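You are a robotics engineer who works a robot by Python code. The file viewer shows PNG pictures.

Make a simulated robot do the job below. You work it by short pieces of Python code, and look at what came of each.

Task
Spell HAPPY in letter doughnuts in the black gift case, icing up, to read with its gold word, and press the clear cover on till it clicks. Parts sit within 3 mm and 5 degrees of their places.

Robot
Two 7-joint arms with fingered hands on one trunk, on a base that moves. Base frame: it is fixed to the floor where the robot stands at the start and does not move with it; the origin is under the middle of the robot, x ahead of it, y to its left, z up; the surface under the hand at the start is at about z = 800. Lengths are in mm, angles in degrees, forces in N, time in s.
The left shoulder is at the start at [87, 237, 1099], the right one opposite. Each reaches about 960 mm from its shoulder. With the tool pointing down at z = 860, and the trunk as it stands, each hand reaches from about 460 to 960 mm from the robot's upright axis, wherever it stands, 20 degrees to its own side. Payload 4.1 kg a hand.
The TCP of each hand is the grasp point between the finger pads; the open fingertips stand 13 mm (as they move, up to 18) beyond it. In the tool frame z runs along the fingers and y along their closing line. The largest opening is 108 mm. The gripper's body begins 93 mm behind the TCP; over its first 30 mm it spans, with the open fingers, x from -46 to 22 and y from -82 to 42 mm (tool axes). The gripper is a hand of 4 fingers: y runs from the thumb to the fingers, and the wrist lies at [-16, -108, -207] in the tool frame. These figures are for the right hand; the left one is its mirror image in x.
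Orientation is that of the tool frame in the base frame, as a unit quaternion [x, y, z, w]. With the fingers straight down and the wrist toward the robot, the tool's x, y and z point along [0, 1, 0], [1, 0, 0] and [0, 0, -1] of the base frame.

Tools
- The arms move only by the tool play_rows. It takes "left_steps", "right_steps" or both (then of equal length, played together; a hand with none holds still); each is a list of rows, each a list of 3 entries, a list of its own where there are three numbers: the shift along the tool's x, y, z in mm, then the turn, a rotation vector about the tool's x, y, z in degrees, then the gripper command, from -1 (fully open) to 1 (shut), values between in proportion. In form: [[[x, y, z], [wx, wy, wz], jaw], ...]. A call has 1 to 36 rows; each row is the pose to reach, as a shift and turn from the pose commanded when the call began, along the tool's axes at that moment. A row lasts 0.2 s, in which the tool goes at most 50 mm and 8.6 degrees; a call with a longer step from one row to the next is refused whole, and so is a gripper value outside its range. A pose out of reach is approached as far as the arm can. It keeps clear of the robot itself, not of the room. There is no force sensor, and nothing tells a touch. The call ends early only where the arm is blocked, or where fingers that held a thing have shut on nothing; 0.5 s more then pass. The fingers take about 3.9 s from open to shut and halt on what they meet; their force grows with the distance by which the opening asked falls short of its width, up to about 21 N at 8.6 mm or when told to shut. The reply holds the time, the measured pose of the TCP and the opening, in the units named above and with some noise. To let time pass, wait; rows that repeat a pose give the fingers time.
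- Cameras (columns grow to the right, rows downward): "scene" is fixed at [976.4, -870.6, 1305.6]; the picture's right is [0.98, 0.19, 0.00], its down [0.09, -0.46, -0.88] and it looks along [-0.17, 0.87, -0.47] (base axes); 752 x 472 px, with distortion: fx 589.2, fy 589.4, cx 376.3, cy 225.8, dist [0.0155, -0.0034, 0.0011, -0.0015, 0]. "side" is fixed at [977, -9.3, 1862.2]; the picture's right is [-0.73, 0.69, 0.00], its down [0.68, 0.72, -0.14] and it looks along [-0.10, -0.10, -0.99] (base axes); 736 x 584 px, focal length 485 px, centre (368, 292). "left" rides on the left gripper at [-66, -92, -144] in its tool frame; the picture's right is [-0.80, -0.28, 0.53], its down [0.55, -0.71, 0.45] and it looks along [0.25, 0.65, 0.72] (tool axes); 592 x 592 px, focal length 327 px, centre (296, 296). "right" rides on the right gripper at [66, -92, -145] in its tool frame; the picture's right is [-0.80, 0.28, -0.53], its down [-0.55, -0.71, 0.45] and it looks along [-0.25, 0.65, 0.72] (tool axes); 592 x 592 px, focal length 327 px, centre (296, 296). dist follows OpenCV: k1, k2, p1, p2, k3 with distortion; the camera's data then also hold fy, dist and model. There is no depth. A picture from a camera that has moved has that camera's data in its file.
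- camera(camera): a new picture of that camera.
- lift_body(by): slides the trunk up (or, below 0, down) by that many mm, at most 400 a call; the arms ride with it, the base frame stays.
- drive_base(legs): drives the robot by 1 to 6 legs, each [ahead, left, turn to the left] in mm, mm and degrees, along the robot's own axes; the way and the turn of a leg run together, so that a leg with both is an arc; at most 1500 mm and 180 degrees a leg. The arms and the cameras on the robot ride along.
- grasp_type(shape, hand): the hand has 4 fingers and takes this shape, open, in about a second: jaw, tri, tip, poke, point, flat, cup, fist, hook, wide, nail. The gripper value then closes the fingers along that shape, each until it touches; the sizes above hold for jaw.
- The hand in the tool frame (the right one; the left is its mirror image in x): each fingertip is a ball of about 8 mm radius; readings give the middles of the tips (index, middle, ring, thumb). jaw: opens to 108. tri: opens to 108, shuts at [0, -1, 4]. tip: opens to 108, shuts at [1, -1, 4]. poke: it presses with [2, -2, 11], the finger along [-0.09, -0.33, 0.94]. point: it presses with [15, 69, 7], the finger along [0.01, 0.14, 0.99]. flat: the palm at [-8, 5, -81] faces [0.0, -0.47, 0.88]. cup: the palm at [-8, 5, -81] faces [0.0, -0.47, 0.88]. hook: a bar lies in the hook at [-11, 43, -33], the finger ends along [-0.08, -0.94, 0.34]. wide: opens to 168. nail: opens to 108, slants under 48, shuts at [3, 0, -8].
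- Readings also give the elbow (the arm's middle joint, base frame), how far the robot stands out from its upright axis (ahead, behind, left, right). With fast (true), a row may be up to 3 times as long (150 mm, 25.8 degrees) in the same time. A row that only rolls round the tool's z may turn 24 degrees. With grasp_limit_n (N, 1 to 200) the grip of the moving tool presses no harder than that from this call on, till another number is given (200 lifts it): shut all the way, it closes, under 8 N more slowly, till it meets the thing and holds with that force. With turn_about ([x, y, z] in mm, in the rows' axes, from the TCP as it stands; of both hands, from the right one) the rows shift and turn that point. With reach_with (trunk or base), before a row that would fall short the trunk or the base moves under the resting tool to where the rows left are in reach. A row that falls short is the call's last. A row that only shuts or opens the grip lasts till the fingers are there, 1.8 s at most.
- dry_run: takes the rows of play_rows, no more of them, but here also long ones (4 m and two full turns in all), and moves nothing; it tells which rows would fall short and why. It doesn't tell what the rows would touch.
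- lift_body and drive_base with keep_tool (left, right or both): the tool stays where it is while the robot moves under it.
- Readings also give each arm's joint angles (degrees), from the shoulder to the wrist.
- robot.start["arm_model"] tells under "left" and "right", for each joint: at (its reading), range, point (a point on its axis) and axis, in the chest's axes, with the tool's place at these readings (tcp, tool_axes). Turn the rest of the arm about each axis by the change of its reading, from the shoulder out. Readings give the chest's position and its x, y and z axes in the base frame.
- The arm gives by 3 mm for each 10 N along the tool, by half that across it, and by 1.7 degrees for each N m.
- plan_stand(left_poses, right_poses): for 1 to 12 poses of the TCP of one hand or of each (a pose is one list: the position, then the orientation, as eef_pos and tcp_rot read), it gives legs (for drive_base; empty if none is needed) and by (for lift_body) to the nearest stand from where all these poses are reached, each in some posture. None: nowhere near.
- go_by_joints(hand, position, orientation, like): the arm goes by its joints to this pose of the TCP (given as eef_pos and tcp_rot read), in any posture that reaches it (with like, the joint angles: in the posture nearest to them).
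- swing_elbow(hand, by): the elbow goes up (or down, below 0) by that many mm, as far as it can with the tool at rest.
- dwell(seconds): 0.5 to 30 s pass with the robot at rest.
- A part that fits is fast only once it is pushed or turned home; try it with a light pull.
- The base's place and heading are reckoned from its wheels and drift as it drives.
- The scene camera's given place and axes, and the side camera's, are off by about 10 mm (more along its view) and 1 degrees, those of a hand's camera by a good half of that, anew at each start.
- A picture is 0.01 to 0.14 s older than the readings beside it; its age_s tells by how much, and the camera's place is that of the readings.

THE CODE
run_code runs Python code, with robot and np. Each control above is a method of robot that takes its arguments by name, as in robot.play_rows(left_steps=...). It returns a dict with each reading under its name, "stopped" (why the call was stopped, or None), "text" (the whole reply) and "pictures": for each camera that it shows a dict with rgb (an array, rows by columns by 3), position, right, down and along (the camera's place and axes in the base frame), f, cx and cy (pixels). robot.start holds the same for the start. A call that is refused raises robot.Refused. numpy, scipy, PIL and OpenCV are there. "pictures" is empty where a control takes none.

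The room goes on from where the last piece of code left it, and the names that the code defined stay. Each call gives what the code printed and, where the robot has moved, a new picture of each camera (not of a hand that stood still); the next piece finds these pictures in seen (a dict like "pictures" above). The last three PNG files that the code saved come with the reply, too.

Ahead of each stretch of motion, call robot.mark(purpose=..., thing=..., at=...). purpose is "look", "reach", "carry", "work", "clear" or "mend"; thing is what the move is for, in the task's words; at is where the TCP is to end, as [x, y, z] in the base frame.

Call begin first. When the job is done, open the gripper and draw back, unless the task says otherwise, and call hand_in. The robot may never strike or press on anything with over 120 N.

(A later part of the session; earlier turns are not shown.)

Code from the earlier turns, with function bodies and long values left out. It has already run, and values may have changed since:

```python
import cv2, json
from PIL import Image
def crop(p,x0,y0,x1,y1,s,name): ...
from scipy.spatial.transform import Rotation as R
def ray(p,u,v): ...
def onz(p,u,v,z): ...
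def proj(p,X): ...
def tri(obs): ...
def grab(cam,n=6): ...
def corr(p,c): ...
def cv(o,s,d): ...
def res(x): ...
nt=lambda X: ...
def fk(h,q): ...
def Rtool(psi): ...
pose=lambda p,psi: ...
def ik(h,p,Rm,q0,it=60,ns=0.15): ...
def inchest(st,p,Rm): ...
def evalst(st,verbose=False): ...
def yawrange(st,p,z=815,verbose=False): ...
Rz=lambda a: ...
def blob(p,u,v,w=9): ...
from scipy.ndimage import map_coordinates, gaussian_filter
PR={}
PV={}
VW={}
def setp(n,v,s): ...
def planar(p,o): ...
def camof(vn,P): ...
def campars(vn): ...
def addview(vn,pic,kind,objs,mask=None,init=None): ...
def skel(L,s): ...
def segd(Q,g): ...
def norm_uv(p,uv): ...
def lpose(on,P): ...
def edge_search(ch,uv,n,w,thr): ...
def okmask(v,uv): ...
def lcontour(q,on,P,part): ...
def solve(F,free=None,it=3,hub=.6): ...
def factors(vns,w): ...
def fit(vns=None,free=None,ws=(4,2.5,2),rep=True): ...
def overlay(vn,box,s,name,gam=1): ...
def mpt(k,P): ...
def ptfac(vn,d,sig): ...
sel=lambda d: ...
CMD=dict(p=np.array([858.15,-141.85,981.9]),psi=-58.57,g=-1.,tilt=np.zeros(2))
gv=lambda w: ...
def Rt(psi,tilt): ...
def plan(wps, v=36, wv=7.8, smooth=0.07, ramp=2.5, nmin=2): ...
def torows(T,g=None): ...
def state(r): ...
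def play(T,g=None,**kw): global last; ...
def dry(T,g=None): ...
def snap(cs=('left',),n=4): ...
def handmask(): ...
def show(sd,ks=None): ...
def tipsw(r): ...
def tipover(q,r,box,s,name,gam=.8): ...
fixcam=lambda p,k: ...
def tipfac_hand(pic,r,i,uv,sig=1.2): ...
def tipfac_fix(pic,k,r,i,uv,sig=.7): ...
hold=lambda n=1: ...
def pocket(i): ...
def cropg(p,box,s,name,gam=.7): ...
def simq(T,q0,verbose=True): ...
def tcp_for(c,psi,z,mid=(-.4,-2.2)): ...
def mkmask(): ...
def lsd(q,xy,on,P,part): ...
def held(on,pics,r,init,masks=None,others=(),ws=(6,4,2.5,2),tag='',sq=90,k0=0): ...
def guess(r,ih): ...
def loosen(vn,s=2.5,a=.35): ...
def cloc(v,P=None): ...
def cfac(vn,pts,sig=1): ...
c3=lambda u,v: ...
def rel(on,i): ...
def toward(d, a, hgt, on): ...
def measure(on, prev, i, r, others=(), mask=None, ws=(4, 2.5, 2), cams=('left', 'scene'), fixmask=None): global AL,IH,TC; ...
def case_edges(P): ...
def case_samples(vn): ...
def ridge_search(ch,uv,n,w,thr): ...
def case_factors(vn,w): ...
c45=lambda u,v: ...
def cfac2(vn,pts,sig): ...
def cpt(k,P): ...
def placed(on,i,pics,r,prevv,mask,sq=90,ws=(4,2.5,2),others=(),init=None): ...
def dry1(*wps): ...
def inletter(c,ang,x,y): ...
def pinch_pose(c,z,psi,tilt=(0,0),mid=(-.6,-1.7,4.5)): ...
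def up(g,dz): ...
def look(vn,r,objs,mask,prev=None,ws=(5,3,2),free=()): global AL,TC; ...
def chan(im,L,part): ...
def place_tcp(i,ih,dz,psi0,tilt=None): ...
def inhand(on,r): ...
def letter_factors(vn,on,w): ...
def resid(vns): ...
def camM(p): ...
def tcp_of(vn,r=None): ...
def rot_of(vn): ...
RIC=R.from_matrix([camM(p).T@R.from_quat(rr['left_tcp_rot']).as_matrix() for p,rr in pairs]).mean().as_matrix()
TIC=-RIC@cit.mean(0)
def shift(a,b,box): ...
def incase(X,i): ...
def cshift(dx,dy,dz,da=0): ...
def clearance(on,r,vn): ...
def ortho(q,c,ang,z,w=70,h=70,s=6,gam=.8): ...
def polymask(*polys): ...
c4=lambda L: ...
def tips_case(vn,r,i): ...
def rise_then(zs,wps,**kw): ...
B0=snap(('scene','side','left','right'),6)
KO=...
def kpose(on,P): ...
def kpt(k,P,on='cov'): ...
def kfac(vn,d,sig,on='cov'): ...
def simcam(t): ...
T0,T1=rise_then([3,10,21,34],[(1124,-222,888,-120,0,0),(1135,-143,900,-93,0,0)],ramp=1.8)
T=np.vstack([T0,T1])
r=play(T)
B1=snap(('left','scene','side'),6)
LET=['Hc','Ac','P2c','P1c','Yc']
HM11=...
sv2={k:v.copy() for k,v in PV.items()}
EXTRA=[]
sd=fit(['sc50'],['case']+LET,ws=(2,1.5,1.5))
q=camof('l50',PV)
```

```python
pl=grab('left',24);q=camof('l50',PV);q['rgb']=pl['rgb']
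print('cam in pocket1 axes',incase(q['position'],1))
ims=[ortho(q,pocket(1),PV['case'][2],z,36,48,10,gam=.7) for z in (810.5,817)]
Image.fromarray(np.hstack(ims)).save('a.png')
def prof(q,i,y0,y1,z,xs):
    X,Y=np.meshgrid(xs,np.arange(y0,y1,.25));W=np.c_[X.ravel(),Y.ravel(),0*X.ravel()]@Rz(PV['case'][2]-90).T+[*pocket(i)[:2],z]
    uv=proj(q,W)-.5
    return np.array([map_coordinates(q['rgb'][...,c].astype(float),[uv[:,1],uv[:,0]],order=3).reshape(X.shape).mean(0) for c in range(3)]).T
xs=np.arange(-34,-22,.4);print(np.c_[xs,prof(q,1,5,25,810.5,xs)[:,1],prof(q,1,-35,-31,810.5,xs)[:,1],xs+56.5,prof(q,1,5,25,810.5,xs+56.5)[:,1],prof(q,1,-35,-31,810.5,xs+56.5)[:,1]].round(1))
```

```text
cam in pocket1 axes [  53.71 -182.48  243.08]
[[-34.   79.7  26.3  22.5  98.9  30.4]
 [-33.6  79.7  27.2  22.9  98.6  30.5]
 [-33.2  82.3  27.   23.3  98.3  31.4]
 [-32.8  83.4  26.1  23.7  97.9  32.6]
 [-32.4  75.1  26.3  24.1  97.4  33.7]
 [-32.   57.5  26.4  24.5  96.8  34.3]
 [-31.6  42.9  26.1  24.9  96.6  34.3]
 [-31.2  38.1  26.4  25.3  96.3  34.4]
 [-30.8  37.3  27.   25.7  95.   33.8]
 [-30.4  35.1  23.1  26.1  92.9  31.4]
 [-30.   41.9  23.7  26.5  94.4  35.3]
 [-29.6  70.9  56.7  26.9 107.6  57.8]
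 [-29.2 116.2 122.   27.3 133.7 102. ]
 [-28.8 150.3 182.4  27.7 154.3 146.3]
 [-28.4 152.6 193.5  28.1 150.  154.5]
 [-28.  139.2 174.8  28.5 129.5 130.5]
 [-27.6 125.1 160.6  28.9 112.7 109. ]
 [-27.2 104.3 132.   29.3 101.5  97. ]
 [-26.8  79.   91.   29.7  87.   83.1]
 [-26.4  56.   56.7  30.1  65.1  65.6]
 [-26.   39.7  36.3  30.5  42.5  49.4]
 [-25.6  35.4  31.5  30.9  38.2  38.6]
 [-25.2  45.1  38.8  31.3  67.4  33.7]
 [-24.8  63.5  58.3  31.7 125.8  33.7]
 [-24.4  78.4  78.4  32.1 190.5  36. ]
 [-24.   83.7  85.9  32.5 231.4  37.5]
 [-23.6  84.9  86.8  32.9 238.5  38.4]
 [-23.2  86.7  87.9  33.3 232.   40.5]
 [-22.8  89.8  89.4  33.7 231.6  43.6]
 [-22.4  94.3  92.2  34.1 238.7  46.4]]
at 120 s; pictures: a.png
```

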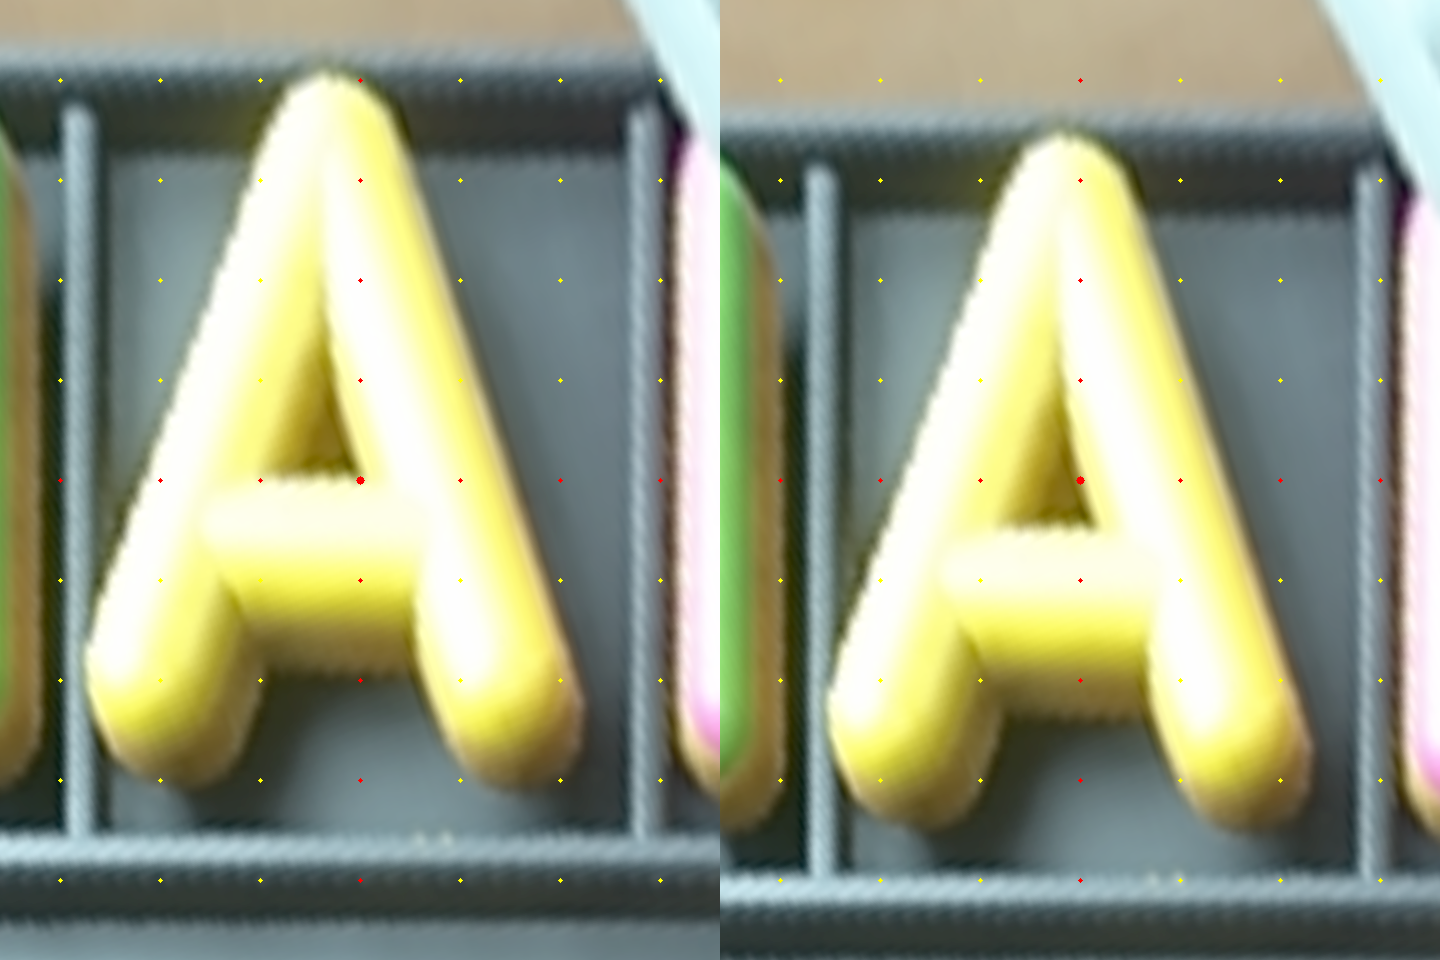

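```python
robot.mark(purpose='reach',thing='clear cover',at=[1129.5,63.8,847.5])
r=robot.grasp_type(shape='tri',hand='left');last=r;CMD['g']=-1.;state(r)
B1b=grab('left',6)
CMD['p']=np.array([1134.1,-142.2,900.3])
T=plan([(1131,30,897,-54,0,0),(1129.5,63.8,879,-50.5,0,0)],ramp=2)
print(T.round(1))
r=play(T,np.r_[np.linspace(gv(90),gv(40),len(T)-3),[gv(40)]*3])
B2=snap(('left','scene','side'),6)
crop(B2['left'],130,230,530,592,3,'a.png');crop(B2['scene'],470,160,670,290,6,'b.png')
```

```text
t 120.9 stopped None | pos [1134.3, -140.4, 900.5] err [-0.7  2.6  0.5] psi -93.3 roterr [0.   0.   0.32]
  w 102.5 tips [[-8.9, 57.6, 4.5], [9.3, 57.6, 3.4], [27.1, -8.2, -60.0], [7.1, -60.3, 2.2]] q [90.1, 85.7, -99.3, 97.8, 113.5, -36.2, -14.6] elbow [1028.7, 274.8, 1208.7] chest z 1090.3
[[1134.  -134.8  900.2  -91.3    0.     0. ]
 [1133.6 -112.7  899.7  -86.3    0.     0. ]
 [1133.   -83.1  899.2  -79.6    0.     0. ]
 [1132.5  -53.6  898.6  -72.9    0.     0. ]
 [1132.   -24.   898.   -66.2    0.     0. ]
 [1131.4    5.7  897.3  -59.5    0.     0. ]
 [1130.7   36.   892.2  -53.8    0.     0. ]
 [1129.8   57.   882.6  -51.2    0.     0. ]
 [1129.5   63.8  879.   -50.5    0.     0. ]]
t 123.2 stopped None | pos [1131.2, 65.3, 878.0] err [ 1.7  1.5 -1. ] psi -50.8 roterr [-0.18 -0.19  0.35]
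  w 41.1 tips [[-10.9, 27.8, 4.2], [10.1, 28.0, 5.2], [27.1, -8.2, -60.0], [1.5, -28.6, 3.0]] q [83.0, 115.2, -109.5, 128.2, 53.1, -33.4, 60.1] elbow [961.6, 458.4, 1218.6] chest z 1090.4
at 123 s; pictures: scene, left, side, a.png, b.png
```

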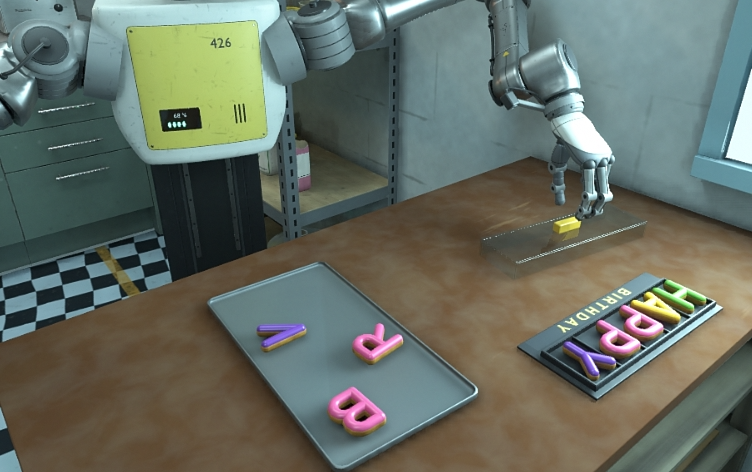

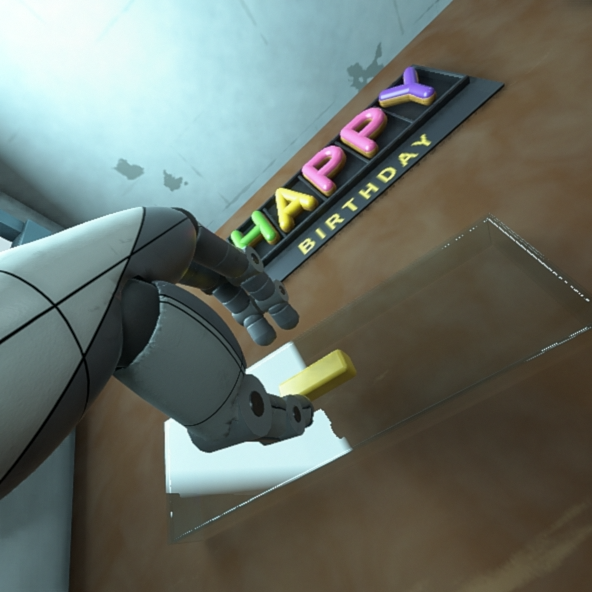

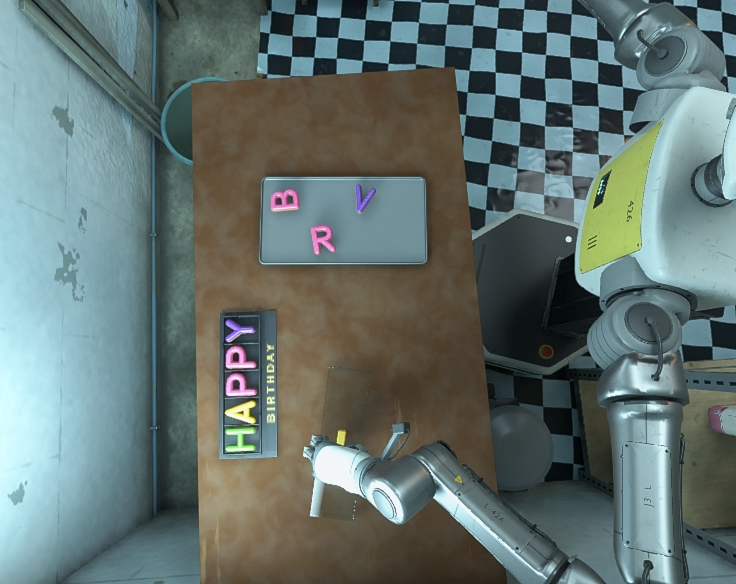

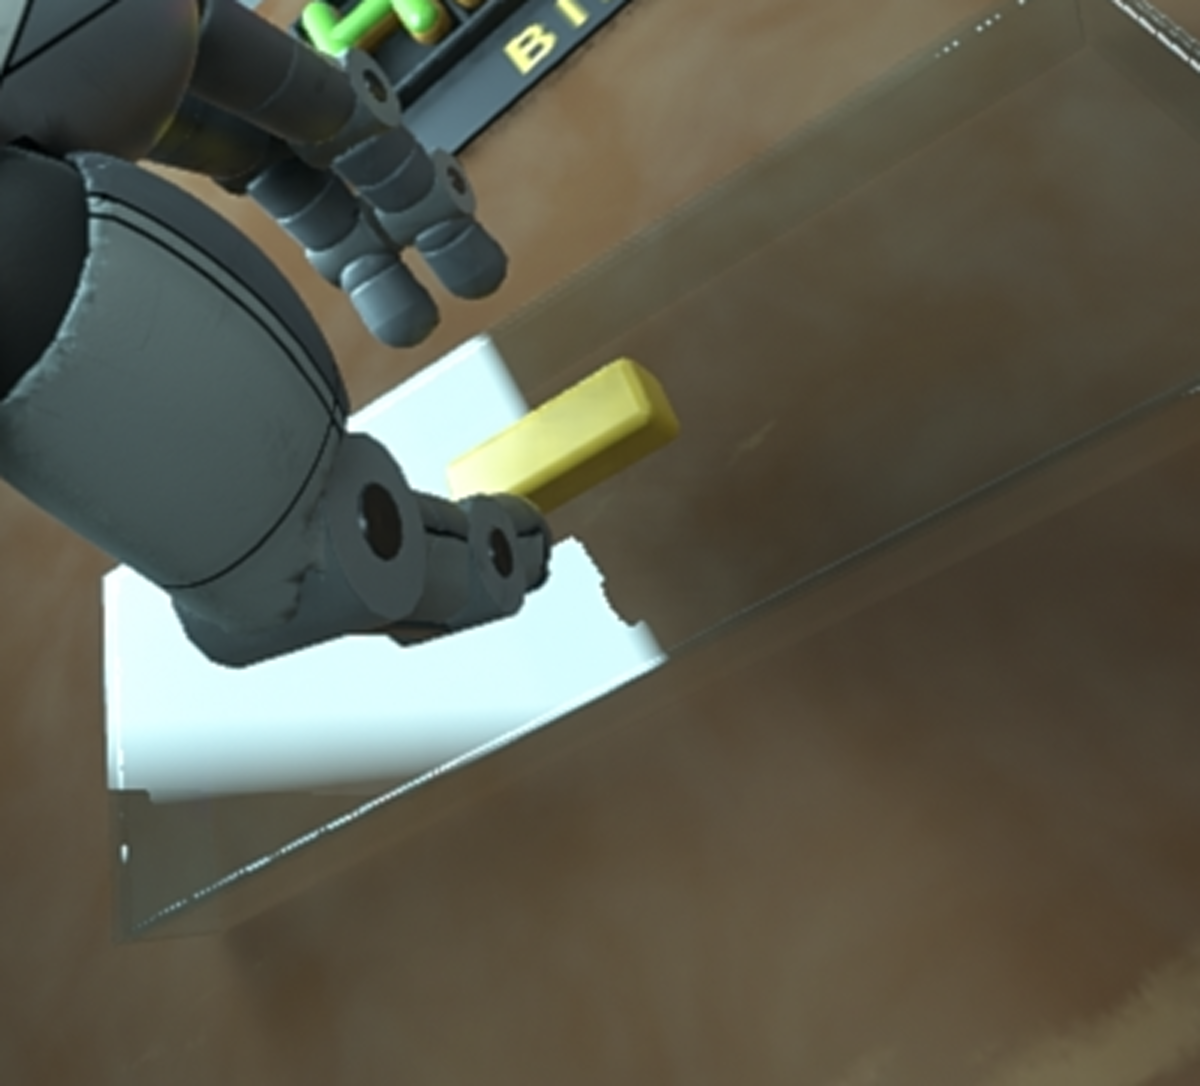

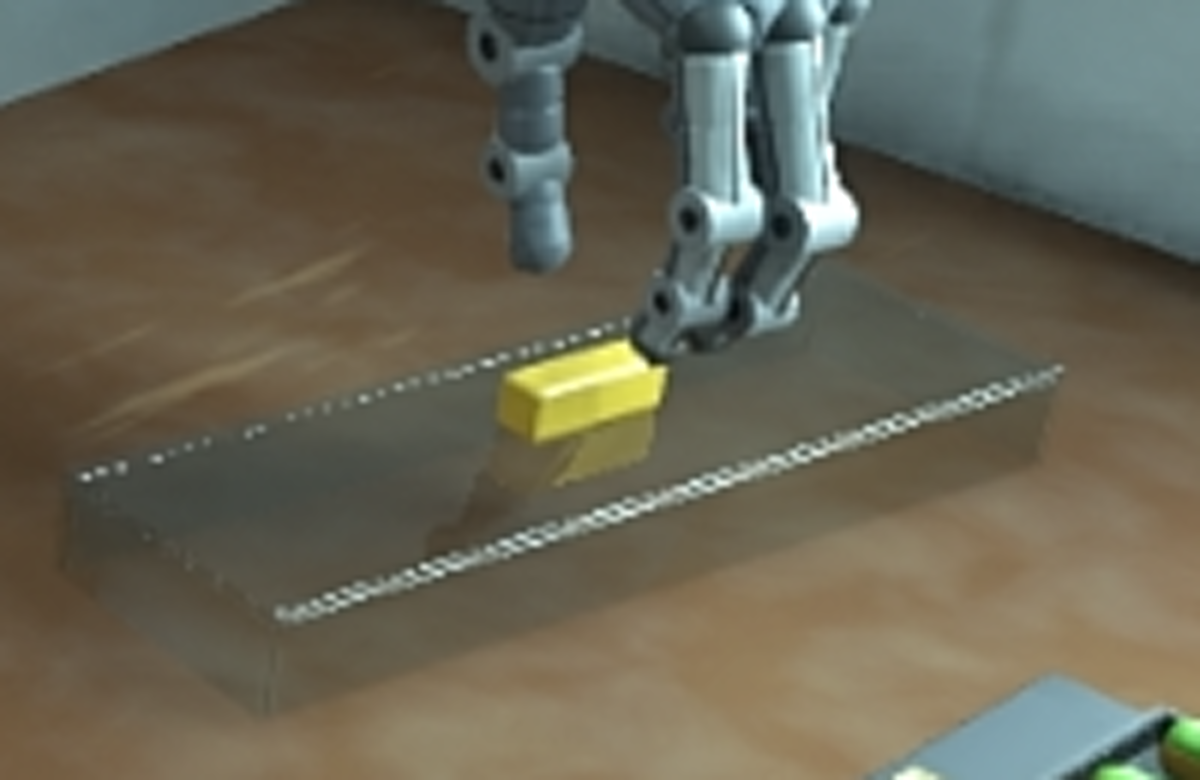

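```python
def grabf(cam,n=24):
    ps=[robot.camera(camera=cam)['pictures'][cam] for i in range(n)]
    p=dict(ps[0]);p['rgbf']=np.mean([q['rgb'].astype(np.float32) for q in ps],0);p['rgb']=p['rgbf'].round().astype(np.uint8)
    for k in('position','right','down','along'): p[k]=np.mean([q[k] for q in ps],0)
    return p
B2={c:grabf(c) for c in('left','scene','side')}
HM12=polymask([(0,240),(140,200),(190,203),(255,245),(290,285),(303,318),(295,334),(278,335),(272,349),(255,349),(246,340),(250,370),(270,390),(305,391),(317,405),(315,428),(300,440),(265,449),(210,456),(195,448),(183,428),(118,385),(60,450),(0,505)])
addview('l51',B2['left'],'left',['case']+LET,HM12);loosen('l51',1.5,.2)
sd=fit(['l51'],['vl51'],ws=(4,2.5,2));print(PV['vl51'],sd,'tcp',tcp_of('l51'),r['left_eef_pos'])
def enh(p,box,s,lo=None,hi=None):
    x0,y0,x1,y1=box;im=cv2.resize(p['rgbf'][y0:y1,x0:x1],None,fx=s,fy=s,interpolation=cv2.INTER_CUBIC)
    a=np.percentile(im,2,axis=(0,1)) if lo is None else lo;b=np.percentile(im,93,axis=(0,1)) if hi is None else hi
    return (np.clip((im-a)/(b-a)*.8+.08,0,1)*255).astype(np.uint8)
def kdraw(im,vn,box,s,on='cov'):
    q=camof(vn,PV)
    for t in 'cdkj':
        for k in('NR','FR','FL','NL'):
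            u,v=proj(q,kpt(t+k,PV,on))[0];cv2.circle(im,(int((u-box[0])*s),int((v-box[1])*s)),2,(255,0,0),-1)
    return im
b=(420,200,592,380);Image.fromarray(kdraw(enh(B2['left'],b,7),'l51',b,7)).save('a.png')
b=(150,440,370,560);Image.fromarray(kdraw(enh(B2['left'],b,6,hi=np.array([105,100,85])),'l51',b,6)).save('b.png')
b=(270,335,370,415);Image.fromarray(kdraw(enh(B2['left'],b,10,0,220),'l51',b,10)).save('c.png')
```

```text
l51/case:449:0.41 l51/Hci:89:0.16 l51/Aci:91:0.59 l51/P2ci:151:0.29 l51/P1ci:156:0.16 l51/Yci:142:0.26
[ 0.29  0.78 -0.2  -0.1   0.11  0.  ] {'vl51': array([0.6 , 0.53, 0.51, 0.1 , 0.09, 0.04])} tcp [1129.88   62.84  877.47] [1131.2, 65.3, 878.0]
at 123 s; pictures: a.png, b.png, c.png
```

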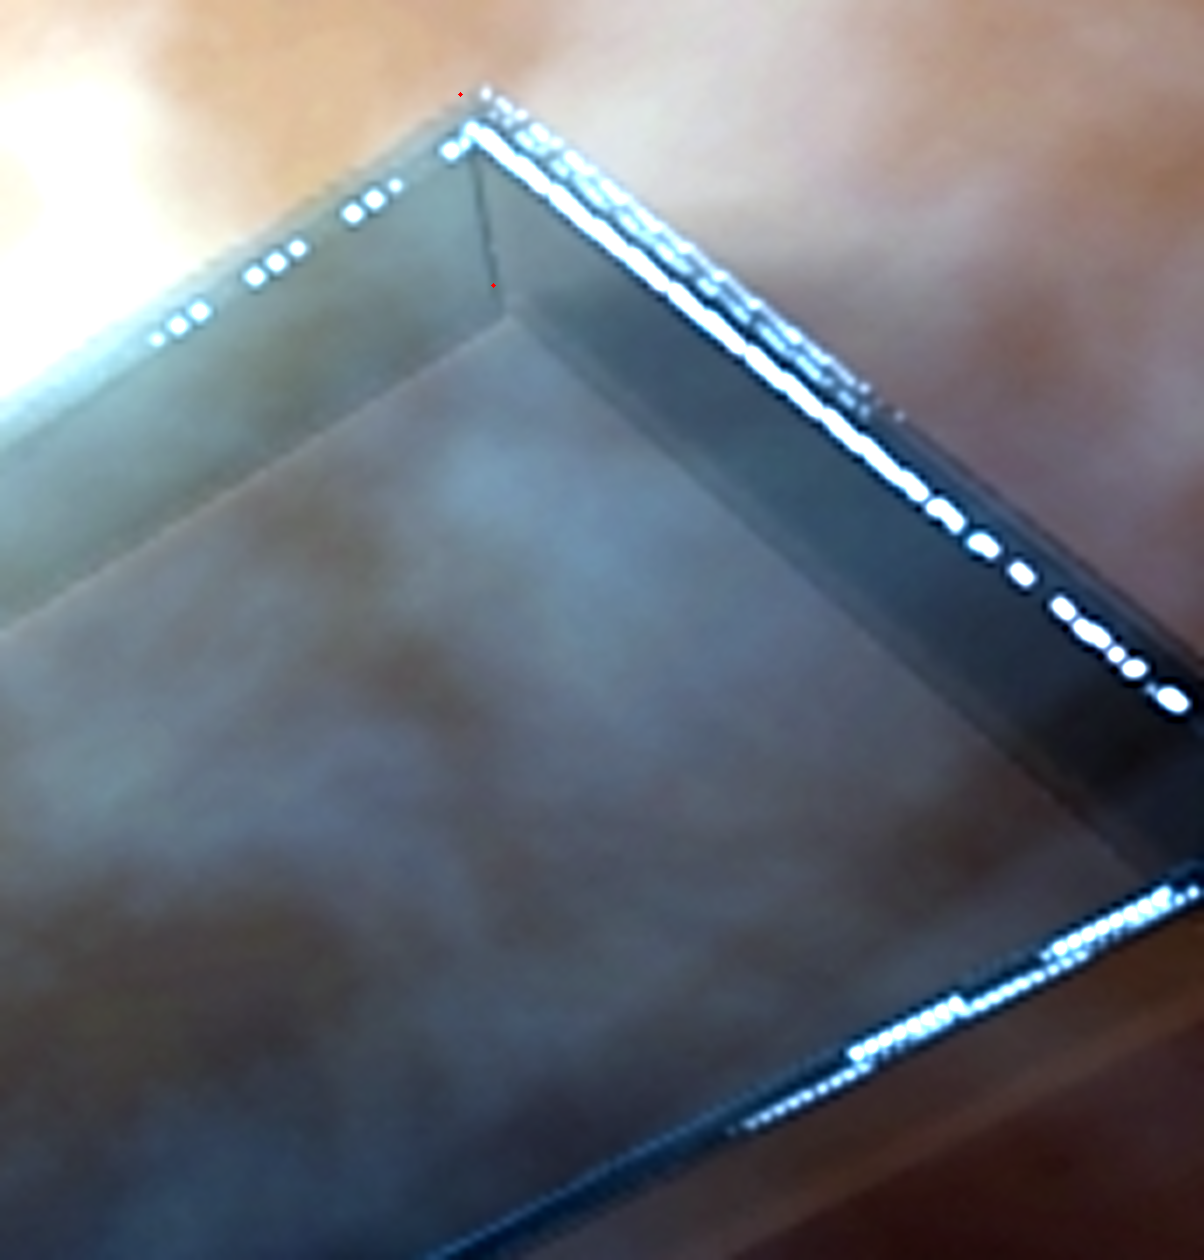

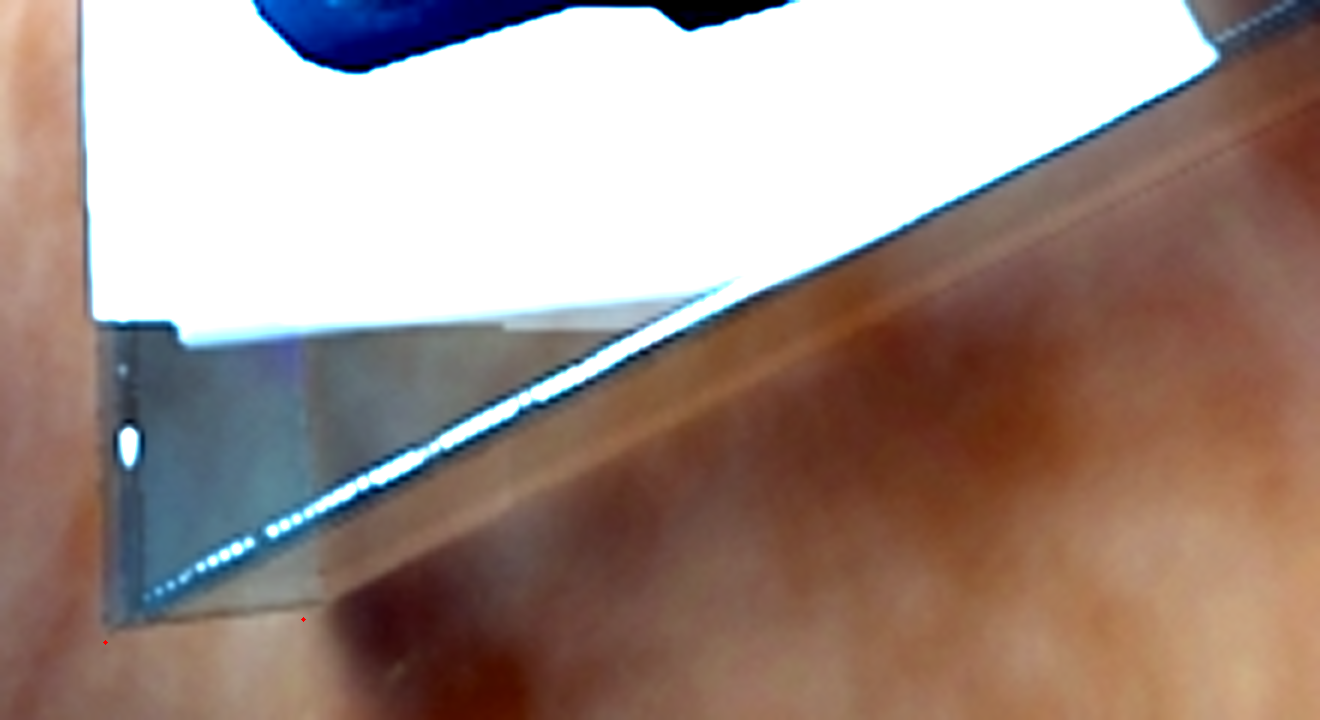

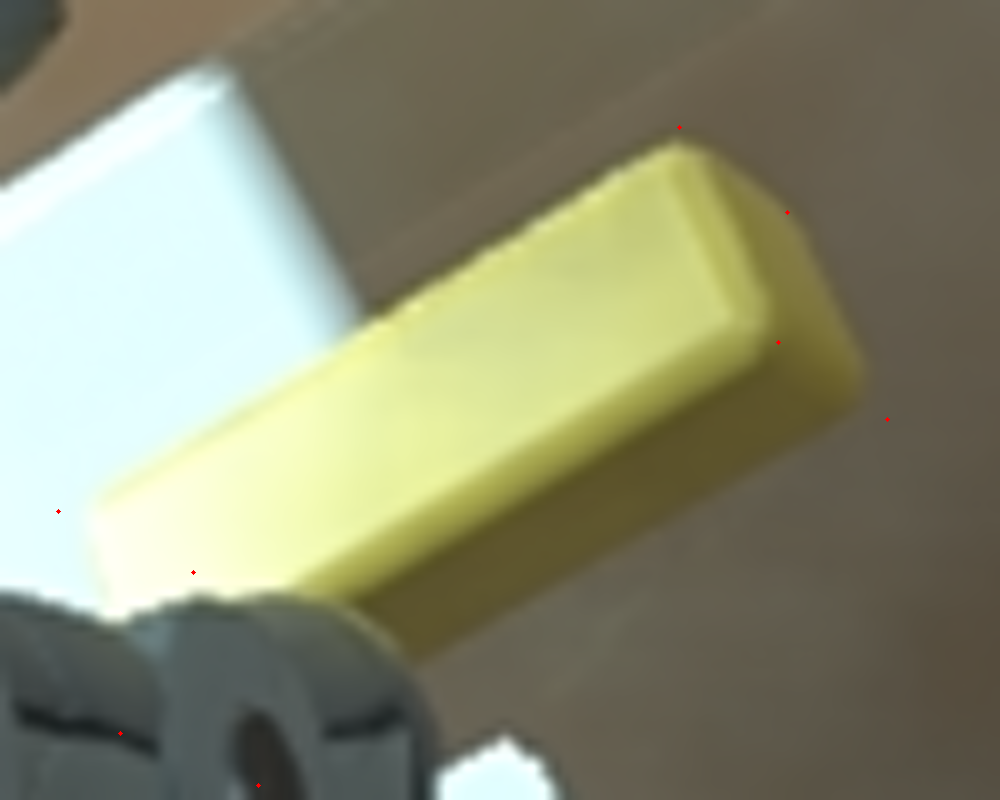

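```python
setp('kdim',[148,44,30.5,24,7.5,16.5,2.0,0.5],[3,3,3,3,2,3,1.5,1.5])  # + inset of inner face, inset of outer face
def kpt(k,P,on='cov'):
    L,W,Hh,l,w,h,wi,wo=P['kdim'];sx=1 if k[2]=='R' else -1;sy=1 if k[1]=='F' else -1
    v={'c':[sx*L,sy*W,Hh],'d':[sx*(L-wo),sy*(W-wo),0],'e':[sx*(L-wi),sy*(W-wi),0],'k':[sx*(l-.6),sy*(w-.6),Hh+h-.6],'j':[sx*(l-.3),sy*(w-.3),Hh+.5]}[k[0]]
    t,M=kpose(on,P);return t+M@v
def kends(k): return (k+'L',k+'R') if k[1] in 'NF' else (k[0]+'N'+k[1],k[0]+'F'+k[1])
def klines(vn,L,sig,on='cov'):
    def f(P):
        q=camof(vn,P);out=[]
        for k,pts in L.items():
            a,b=proj(q,[kpt(e,P,on) for e in kends(k)]);d=(b-a)/np.linalg.norm(b-a);out+=list((np.array(pts)-a)@[-d[1],d[0]])
        return np.array(out)/sig
    return (f,campars(vn)+[on,'kdim'],(vn,'kl',''))
L51={'cF':[(420,259.7),(270,353.7),(291,340.8),(489.3,212.1)],'cR':[(489.3,212.1),(592,294.3),(549.3,259.3)],'cL':[(163.5,440),(165.2,491.7),(167.7,545.3)],'cN':[(353,449.7),(167.7,545.3),(591,328)],
 'eF':[(492.9,244.6),(420,289.7),(307,359.5),(347,335.5)],'eR':[(492.9,244.6),(583,324.5)],'dN':[(204.7,540),(368.3,457),(592,346.4),(524.3,380)],'eL':[(204,538),(201,497)],
 'kF':[(281,384.2),(337,349.2)],'kL':[(278.7,387),(280.5,395)],'kR':[(339.5,350.5),(346.3,365)],'kN':[(345,369.5),(303,394)],'jN':[(354.5,375.8),(313,400.7)],'jR':[(350.3,358),(356.3,370.5)]}
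F=factors(['l51'],2)
sd=solve(F+[klines('l51',L51,.6)]+[kfac('sc0',KO['scene'],1.5),kfac('si0',KO['side'],1.5)],['cov','kdim','vl51'],it=8,hub=1.5)
print(PV['cov'],PV['kdim'],PV['vl51'],sd)
print(klines('l51',L51,1)[0](PV))
TC=tcp_of('l51');M=rot_of('l51');print('tcp',TC,'psi',np.degrees(np.arctan2(M[1,1],M[0,1])),'rot',np.degrees(R.from_matrix(Rt(CMD['psi'],CMD['tilt']).T@M).as_rotvec()))
print('knob in tool',M.T@(np.r_[PV['cov'][:2],PV['cov'][3]+PV['kdim'][2]]-TC))
# top view check of letters
sv2={k:v.copy() for k,v in PV.items()}
addview('si51',B2['side'],'side',['case']+LET);fit(['si51'],['case']+LET,ws=(1.5,1.5));print(PV['case'])
for i,on in enumerate(LET): rel(on,i)
Image.fromarray(ortho(camof('si51',PV),pocket(2),PV['case'][2],814,165,55,4)).save('a.png')
PV.update(sv2)
```

```text
[1128.78   63.19  -50.84  801.69    0.     -0.  ] [148.24  44.45  32.26  24.67   7.6   16.84   2.32   0.15] [-0.04  0.71 -0.25 -0.11  0.15  0.02] {'cov': array([0.38, 0.21, 0.08, 0.84, 0.01, 0.01]), 'kdim': array([0.51, 0.2 , 0.76, 0.2 , 0.19, 0.43, 0.45, 0.3 ]), 'vl51': array([0.48, 0.43, 0.41, 0.08, 0.07, 0.03])}
[ 2.5   0.12  0.67  0.09 -0.06 -0.15  0.53 -1.47 -0.86  0.51 -0.21  0.13  0.32 -0.23 -0.19 -0.22  0.4   0.03  0.05  0.22 -0.83  0.31  0.08  0.14  0.54  0.14
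 -0.56  0.24 -0.19 -0.17 -0.    0.28  0.08 -1.54 -0.7   0.02  0.09]
tcp [1130.02   62.9   877.63] psi -50.835154284465894 rot [-0.11 -0.33  0.34]
knob in tool [-0.52 -1.09 43.69]
si51/case:288:0.10 si51/Hci:90:0.13 si51/Aci:58:0.23 si51/P2ci:83:0.31 si51/P1ci:84:0.21 si51/Yci:77:0.19
[1201.21 -167.1   -42.15  804.9 ]
Hc vs pocket 0 right,up,height [0.53 1.19 0.45] angle 0.1 tilt []
Ac vs pocket 1 right,up,height [-0.19  0.41  0.45] angle -2.1 tilt []
P2c vs pocket 2 right,up,height [ 0.54 -0.28  0.45] angle -0.3 tilt []
P1c vs pocket 3 right,up,height [1.18 0.75 0.45] angle -1.0 tilt []
Yc vs pocket 4 right,up,height [0.39 1.66 0.45] angle 0.1 tilt []
at 123 s; pictures: a.png
```

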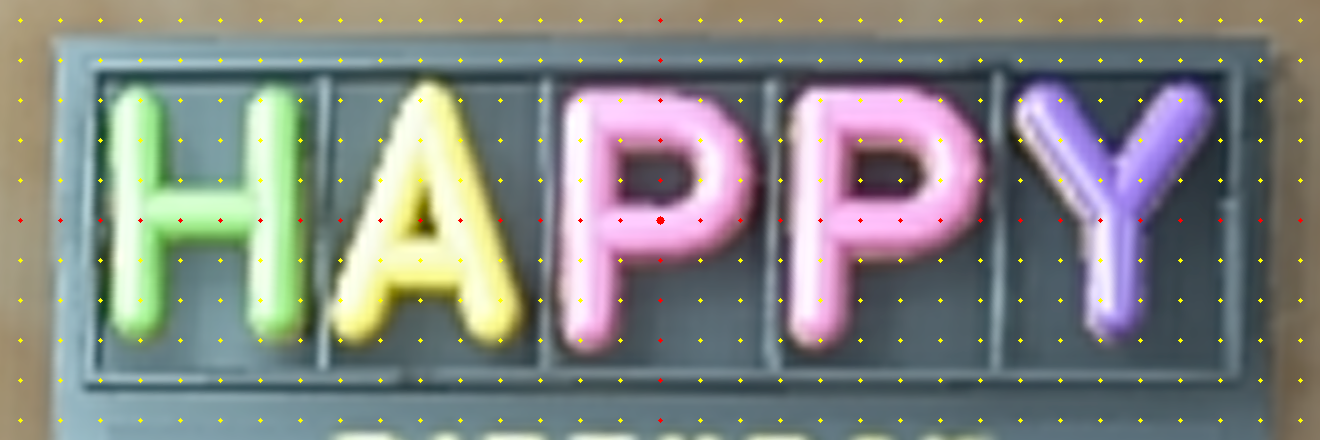

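```python
CMD['p']=TC.copy()
gp=np.r_[PV['cov'][:2]+.35*np.array([np.cos(np.radians(-50.8)),np.sin(np.radians(-50.8))]),TC[2]-29.0]
robot.mark(purpose='reach',thing='clear cover',at=gp.round(1).tolist())
T=plan([(*gp,CMD['psi'])],v=12,ramp=2);print(T.round(1))
r=play(T,np.linspace(gv(36),gv(28),len(T)),grasp_limit_n=20)
B3={c:grabf(c,8) for c in('left','scene')}
crop(B3['left'],220,290,380,440,6,'a.png');crop(B3['scene'],535,185,605,250,12,'b.png')
```

```text
[[1129.9   62.9  875.2  -50.5    0.     0. ]
 [1129.7   62.9  868.   -50.5    0.     0. ]
 [1129.3   62.9  858.3  -50.5    0.     0. ]
 [1129.1   62.9  851.1  -50.5    0.     0. ]
 [1129.    62.9  848.6  -50.5    0.     0. ]]
t 124.7 stopped None | pos [1130.3, 63.4, 850.0] err [1.3  0.48 1.37] psi -51.0 roterr [-0.07 -0.15  0.45]
  w 27.2 tips [[-8.8, 19.9, 3.7], [8.8, 20.6, 4.2], [27.1, -8.2, -60.0], [1.3, -20.0, 3.3]] q [80.0, 113.0, -112.4, 126.8, 44.2, -29.8, 67.5] elbow [969.7, 448.5, 1212.0] chest z 1090.4
at 125 s; pictures: scene, left, side, a.png, b.png
```

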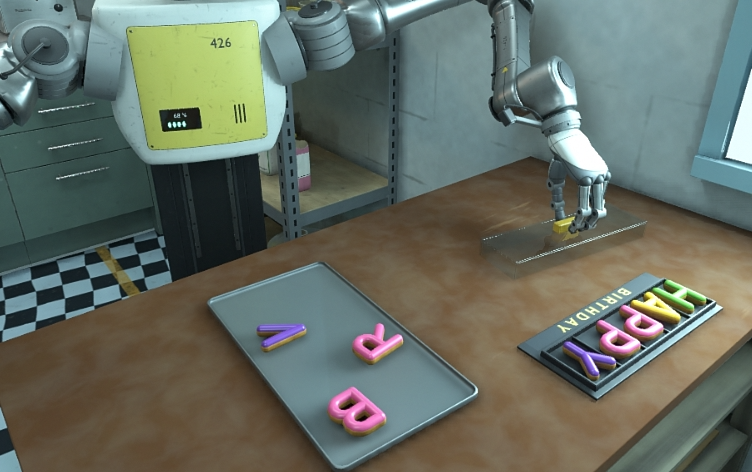

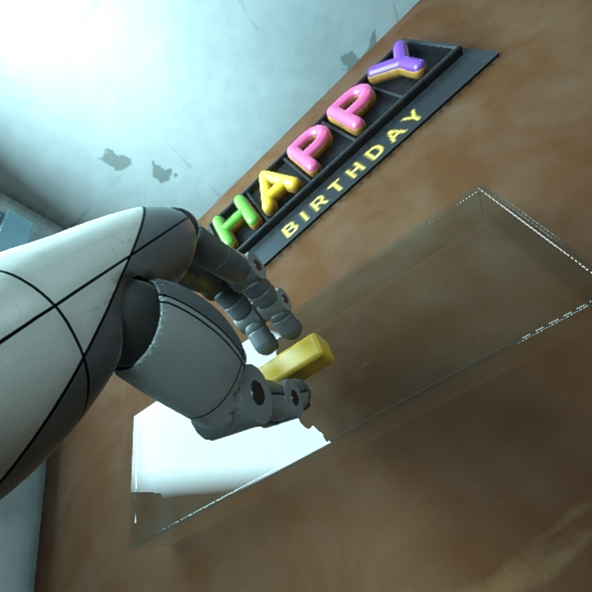

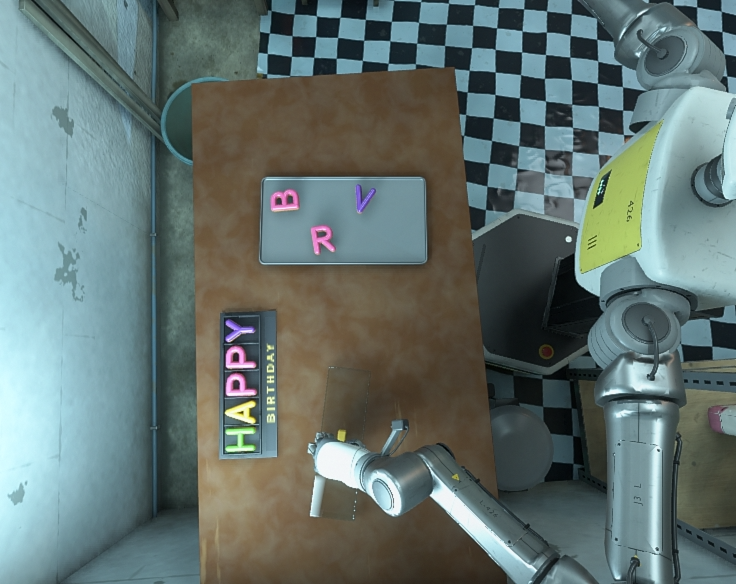

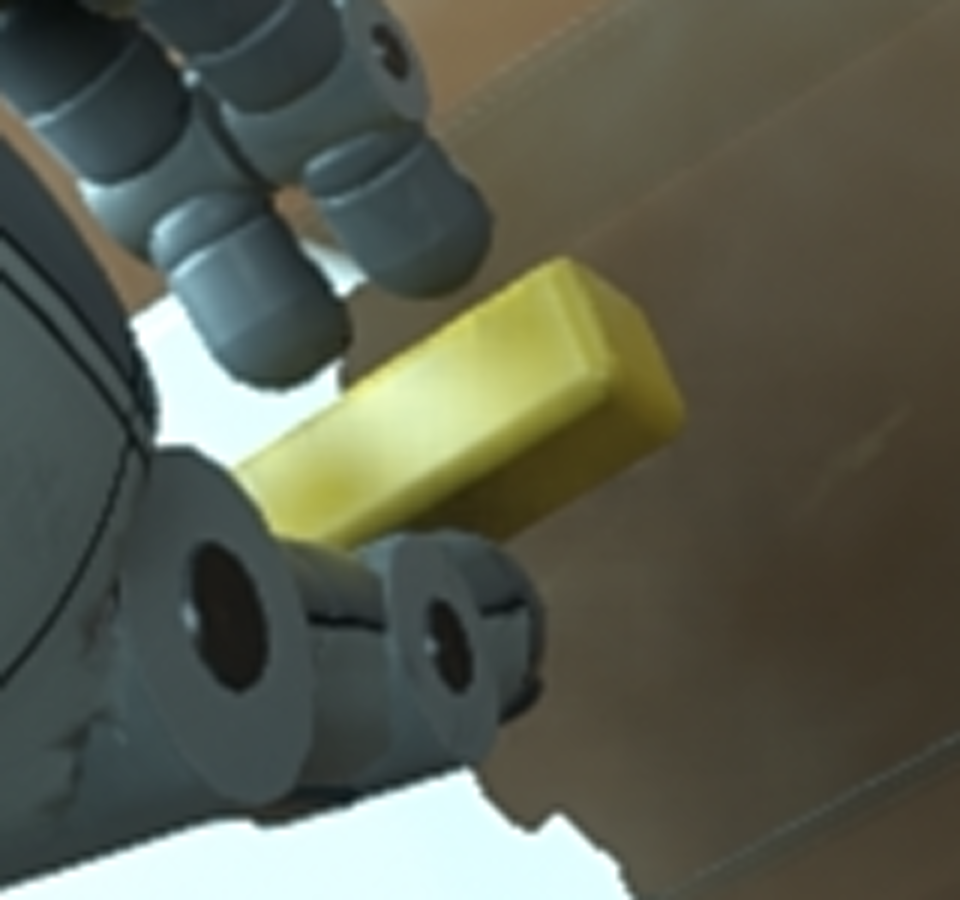

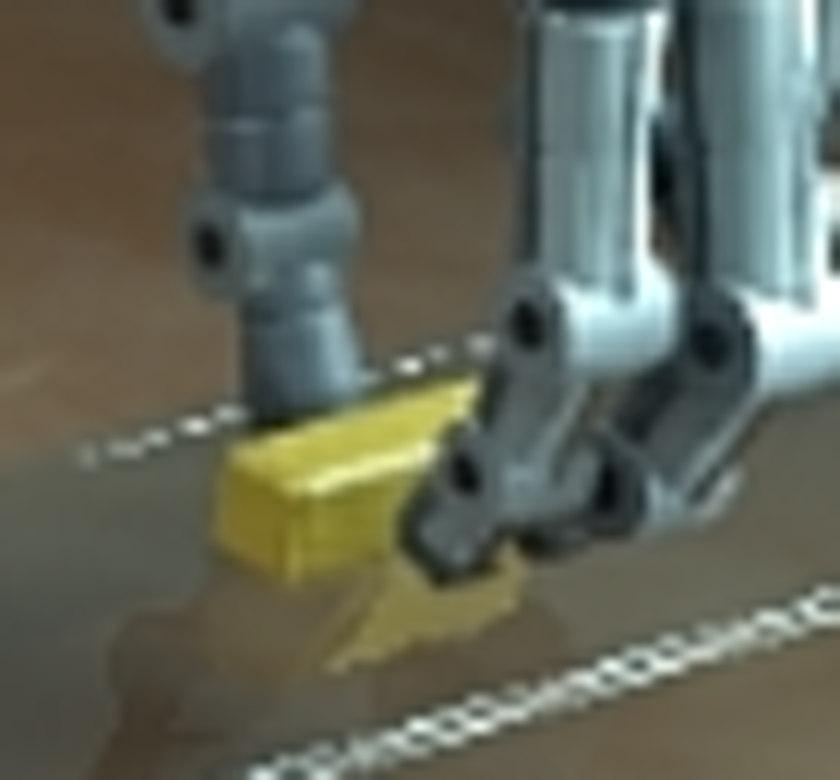

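```python
B3['left']=grabf('left',24)
HM13=polymask([(0,240),(140,200),(190,203),(255,245),(292,290),(306,325),(298,343),(282,343),(278,356),(258,359),(248,352),(250,362),(268,376),(303,375),(315,390),(313,413),(300,425),(265,431),(215,444),(198,438),(180,420),(118,385),(60,450),(0,505)])
addview('l52',B3['left'],'left',['case']+LET,HM13);loosen('l52',1.5,.2)
sd=fit(['l52'],['vl52'],ws=(4,2.5,2));print(PV['vl52'],sd,'tcp',tcp_of('l52'),r['left_eef_pos'])
def kwire(im,vn,box,s,on='cov',ks=('cF','cN','cR','cL','dN','eF','eR','eL','kF','kN','kR','kL','jN','jR'),col=(255,0,0),step=5):
    q=camof(vn,PV)
    for k in ks:
        a,b=[kpt(e,PV,on) for e in kends(k)];n=max(int(np.linalg.norm(b-a)/step),5)
        for u,v in proj(q,a+np.linspace(0,1,n)[:,None]*(b-a)): cv2.circle(im,(int((u-box[0])*s),int((v-box[1])*s)),1,col,-1)
    return im
b=(400,170,592,370);Image.fromarray(kwire(enh(B3['left'],b,6),'l52',b,6)).save('a.png')
b=(120,390,350,560);Image.fromarray(kwire(enh(B3['left'],b,6,hi=np.array([125,120,105])),'l52',b,6)).save('b.png')
b=(250,320,350,400);Image.fromarray(kwire(enh(B3['left'],b,10,0,220),'l52',b,10,step=2)).save('c.png')
```

```text
l52/case:405:0.46 l52/Hci:99:0.17 l52/Aci:85:0.64 l52/P2ci:150:0.27 l52/P1ci:164:0.20 l52/Yci:145:0.26
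[ 0.79 -0.25  0.12  0.07  0.25 -0.04] {'vl52': array([0.56, 0.46, 0.48, 0.09, 0.08, 0.04])} tcp [1128.88   62.4   848.74] [1130.3, 63.4, 850.0]
at 125 s; pictures: a.png, b.png, c.png
```

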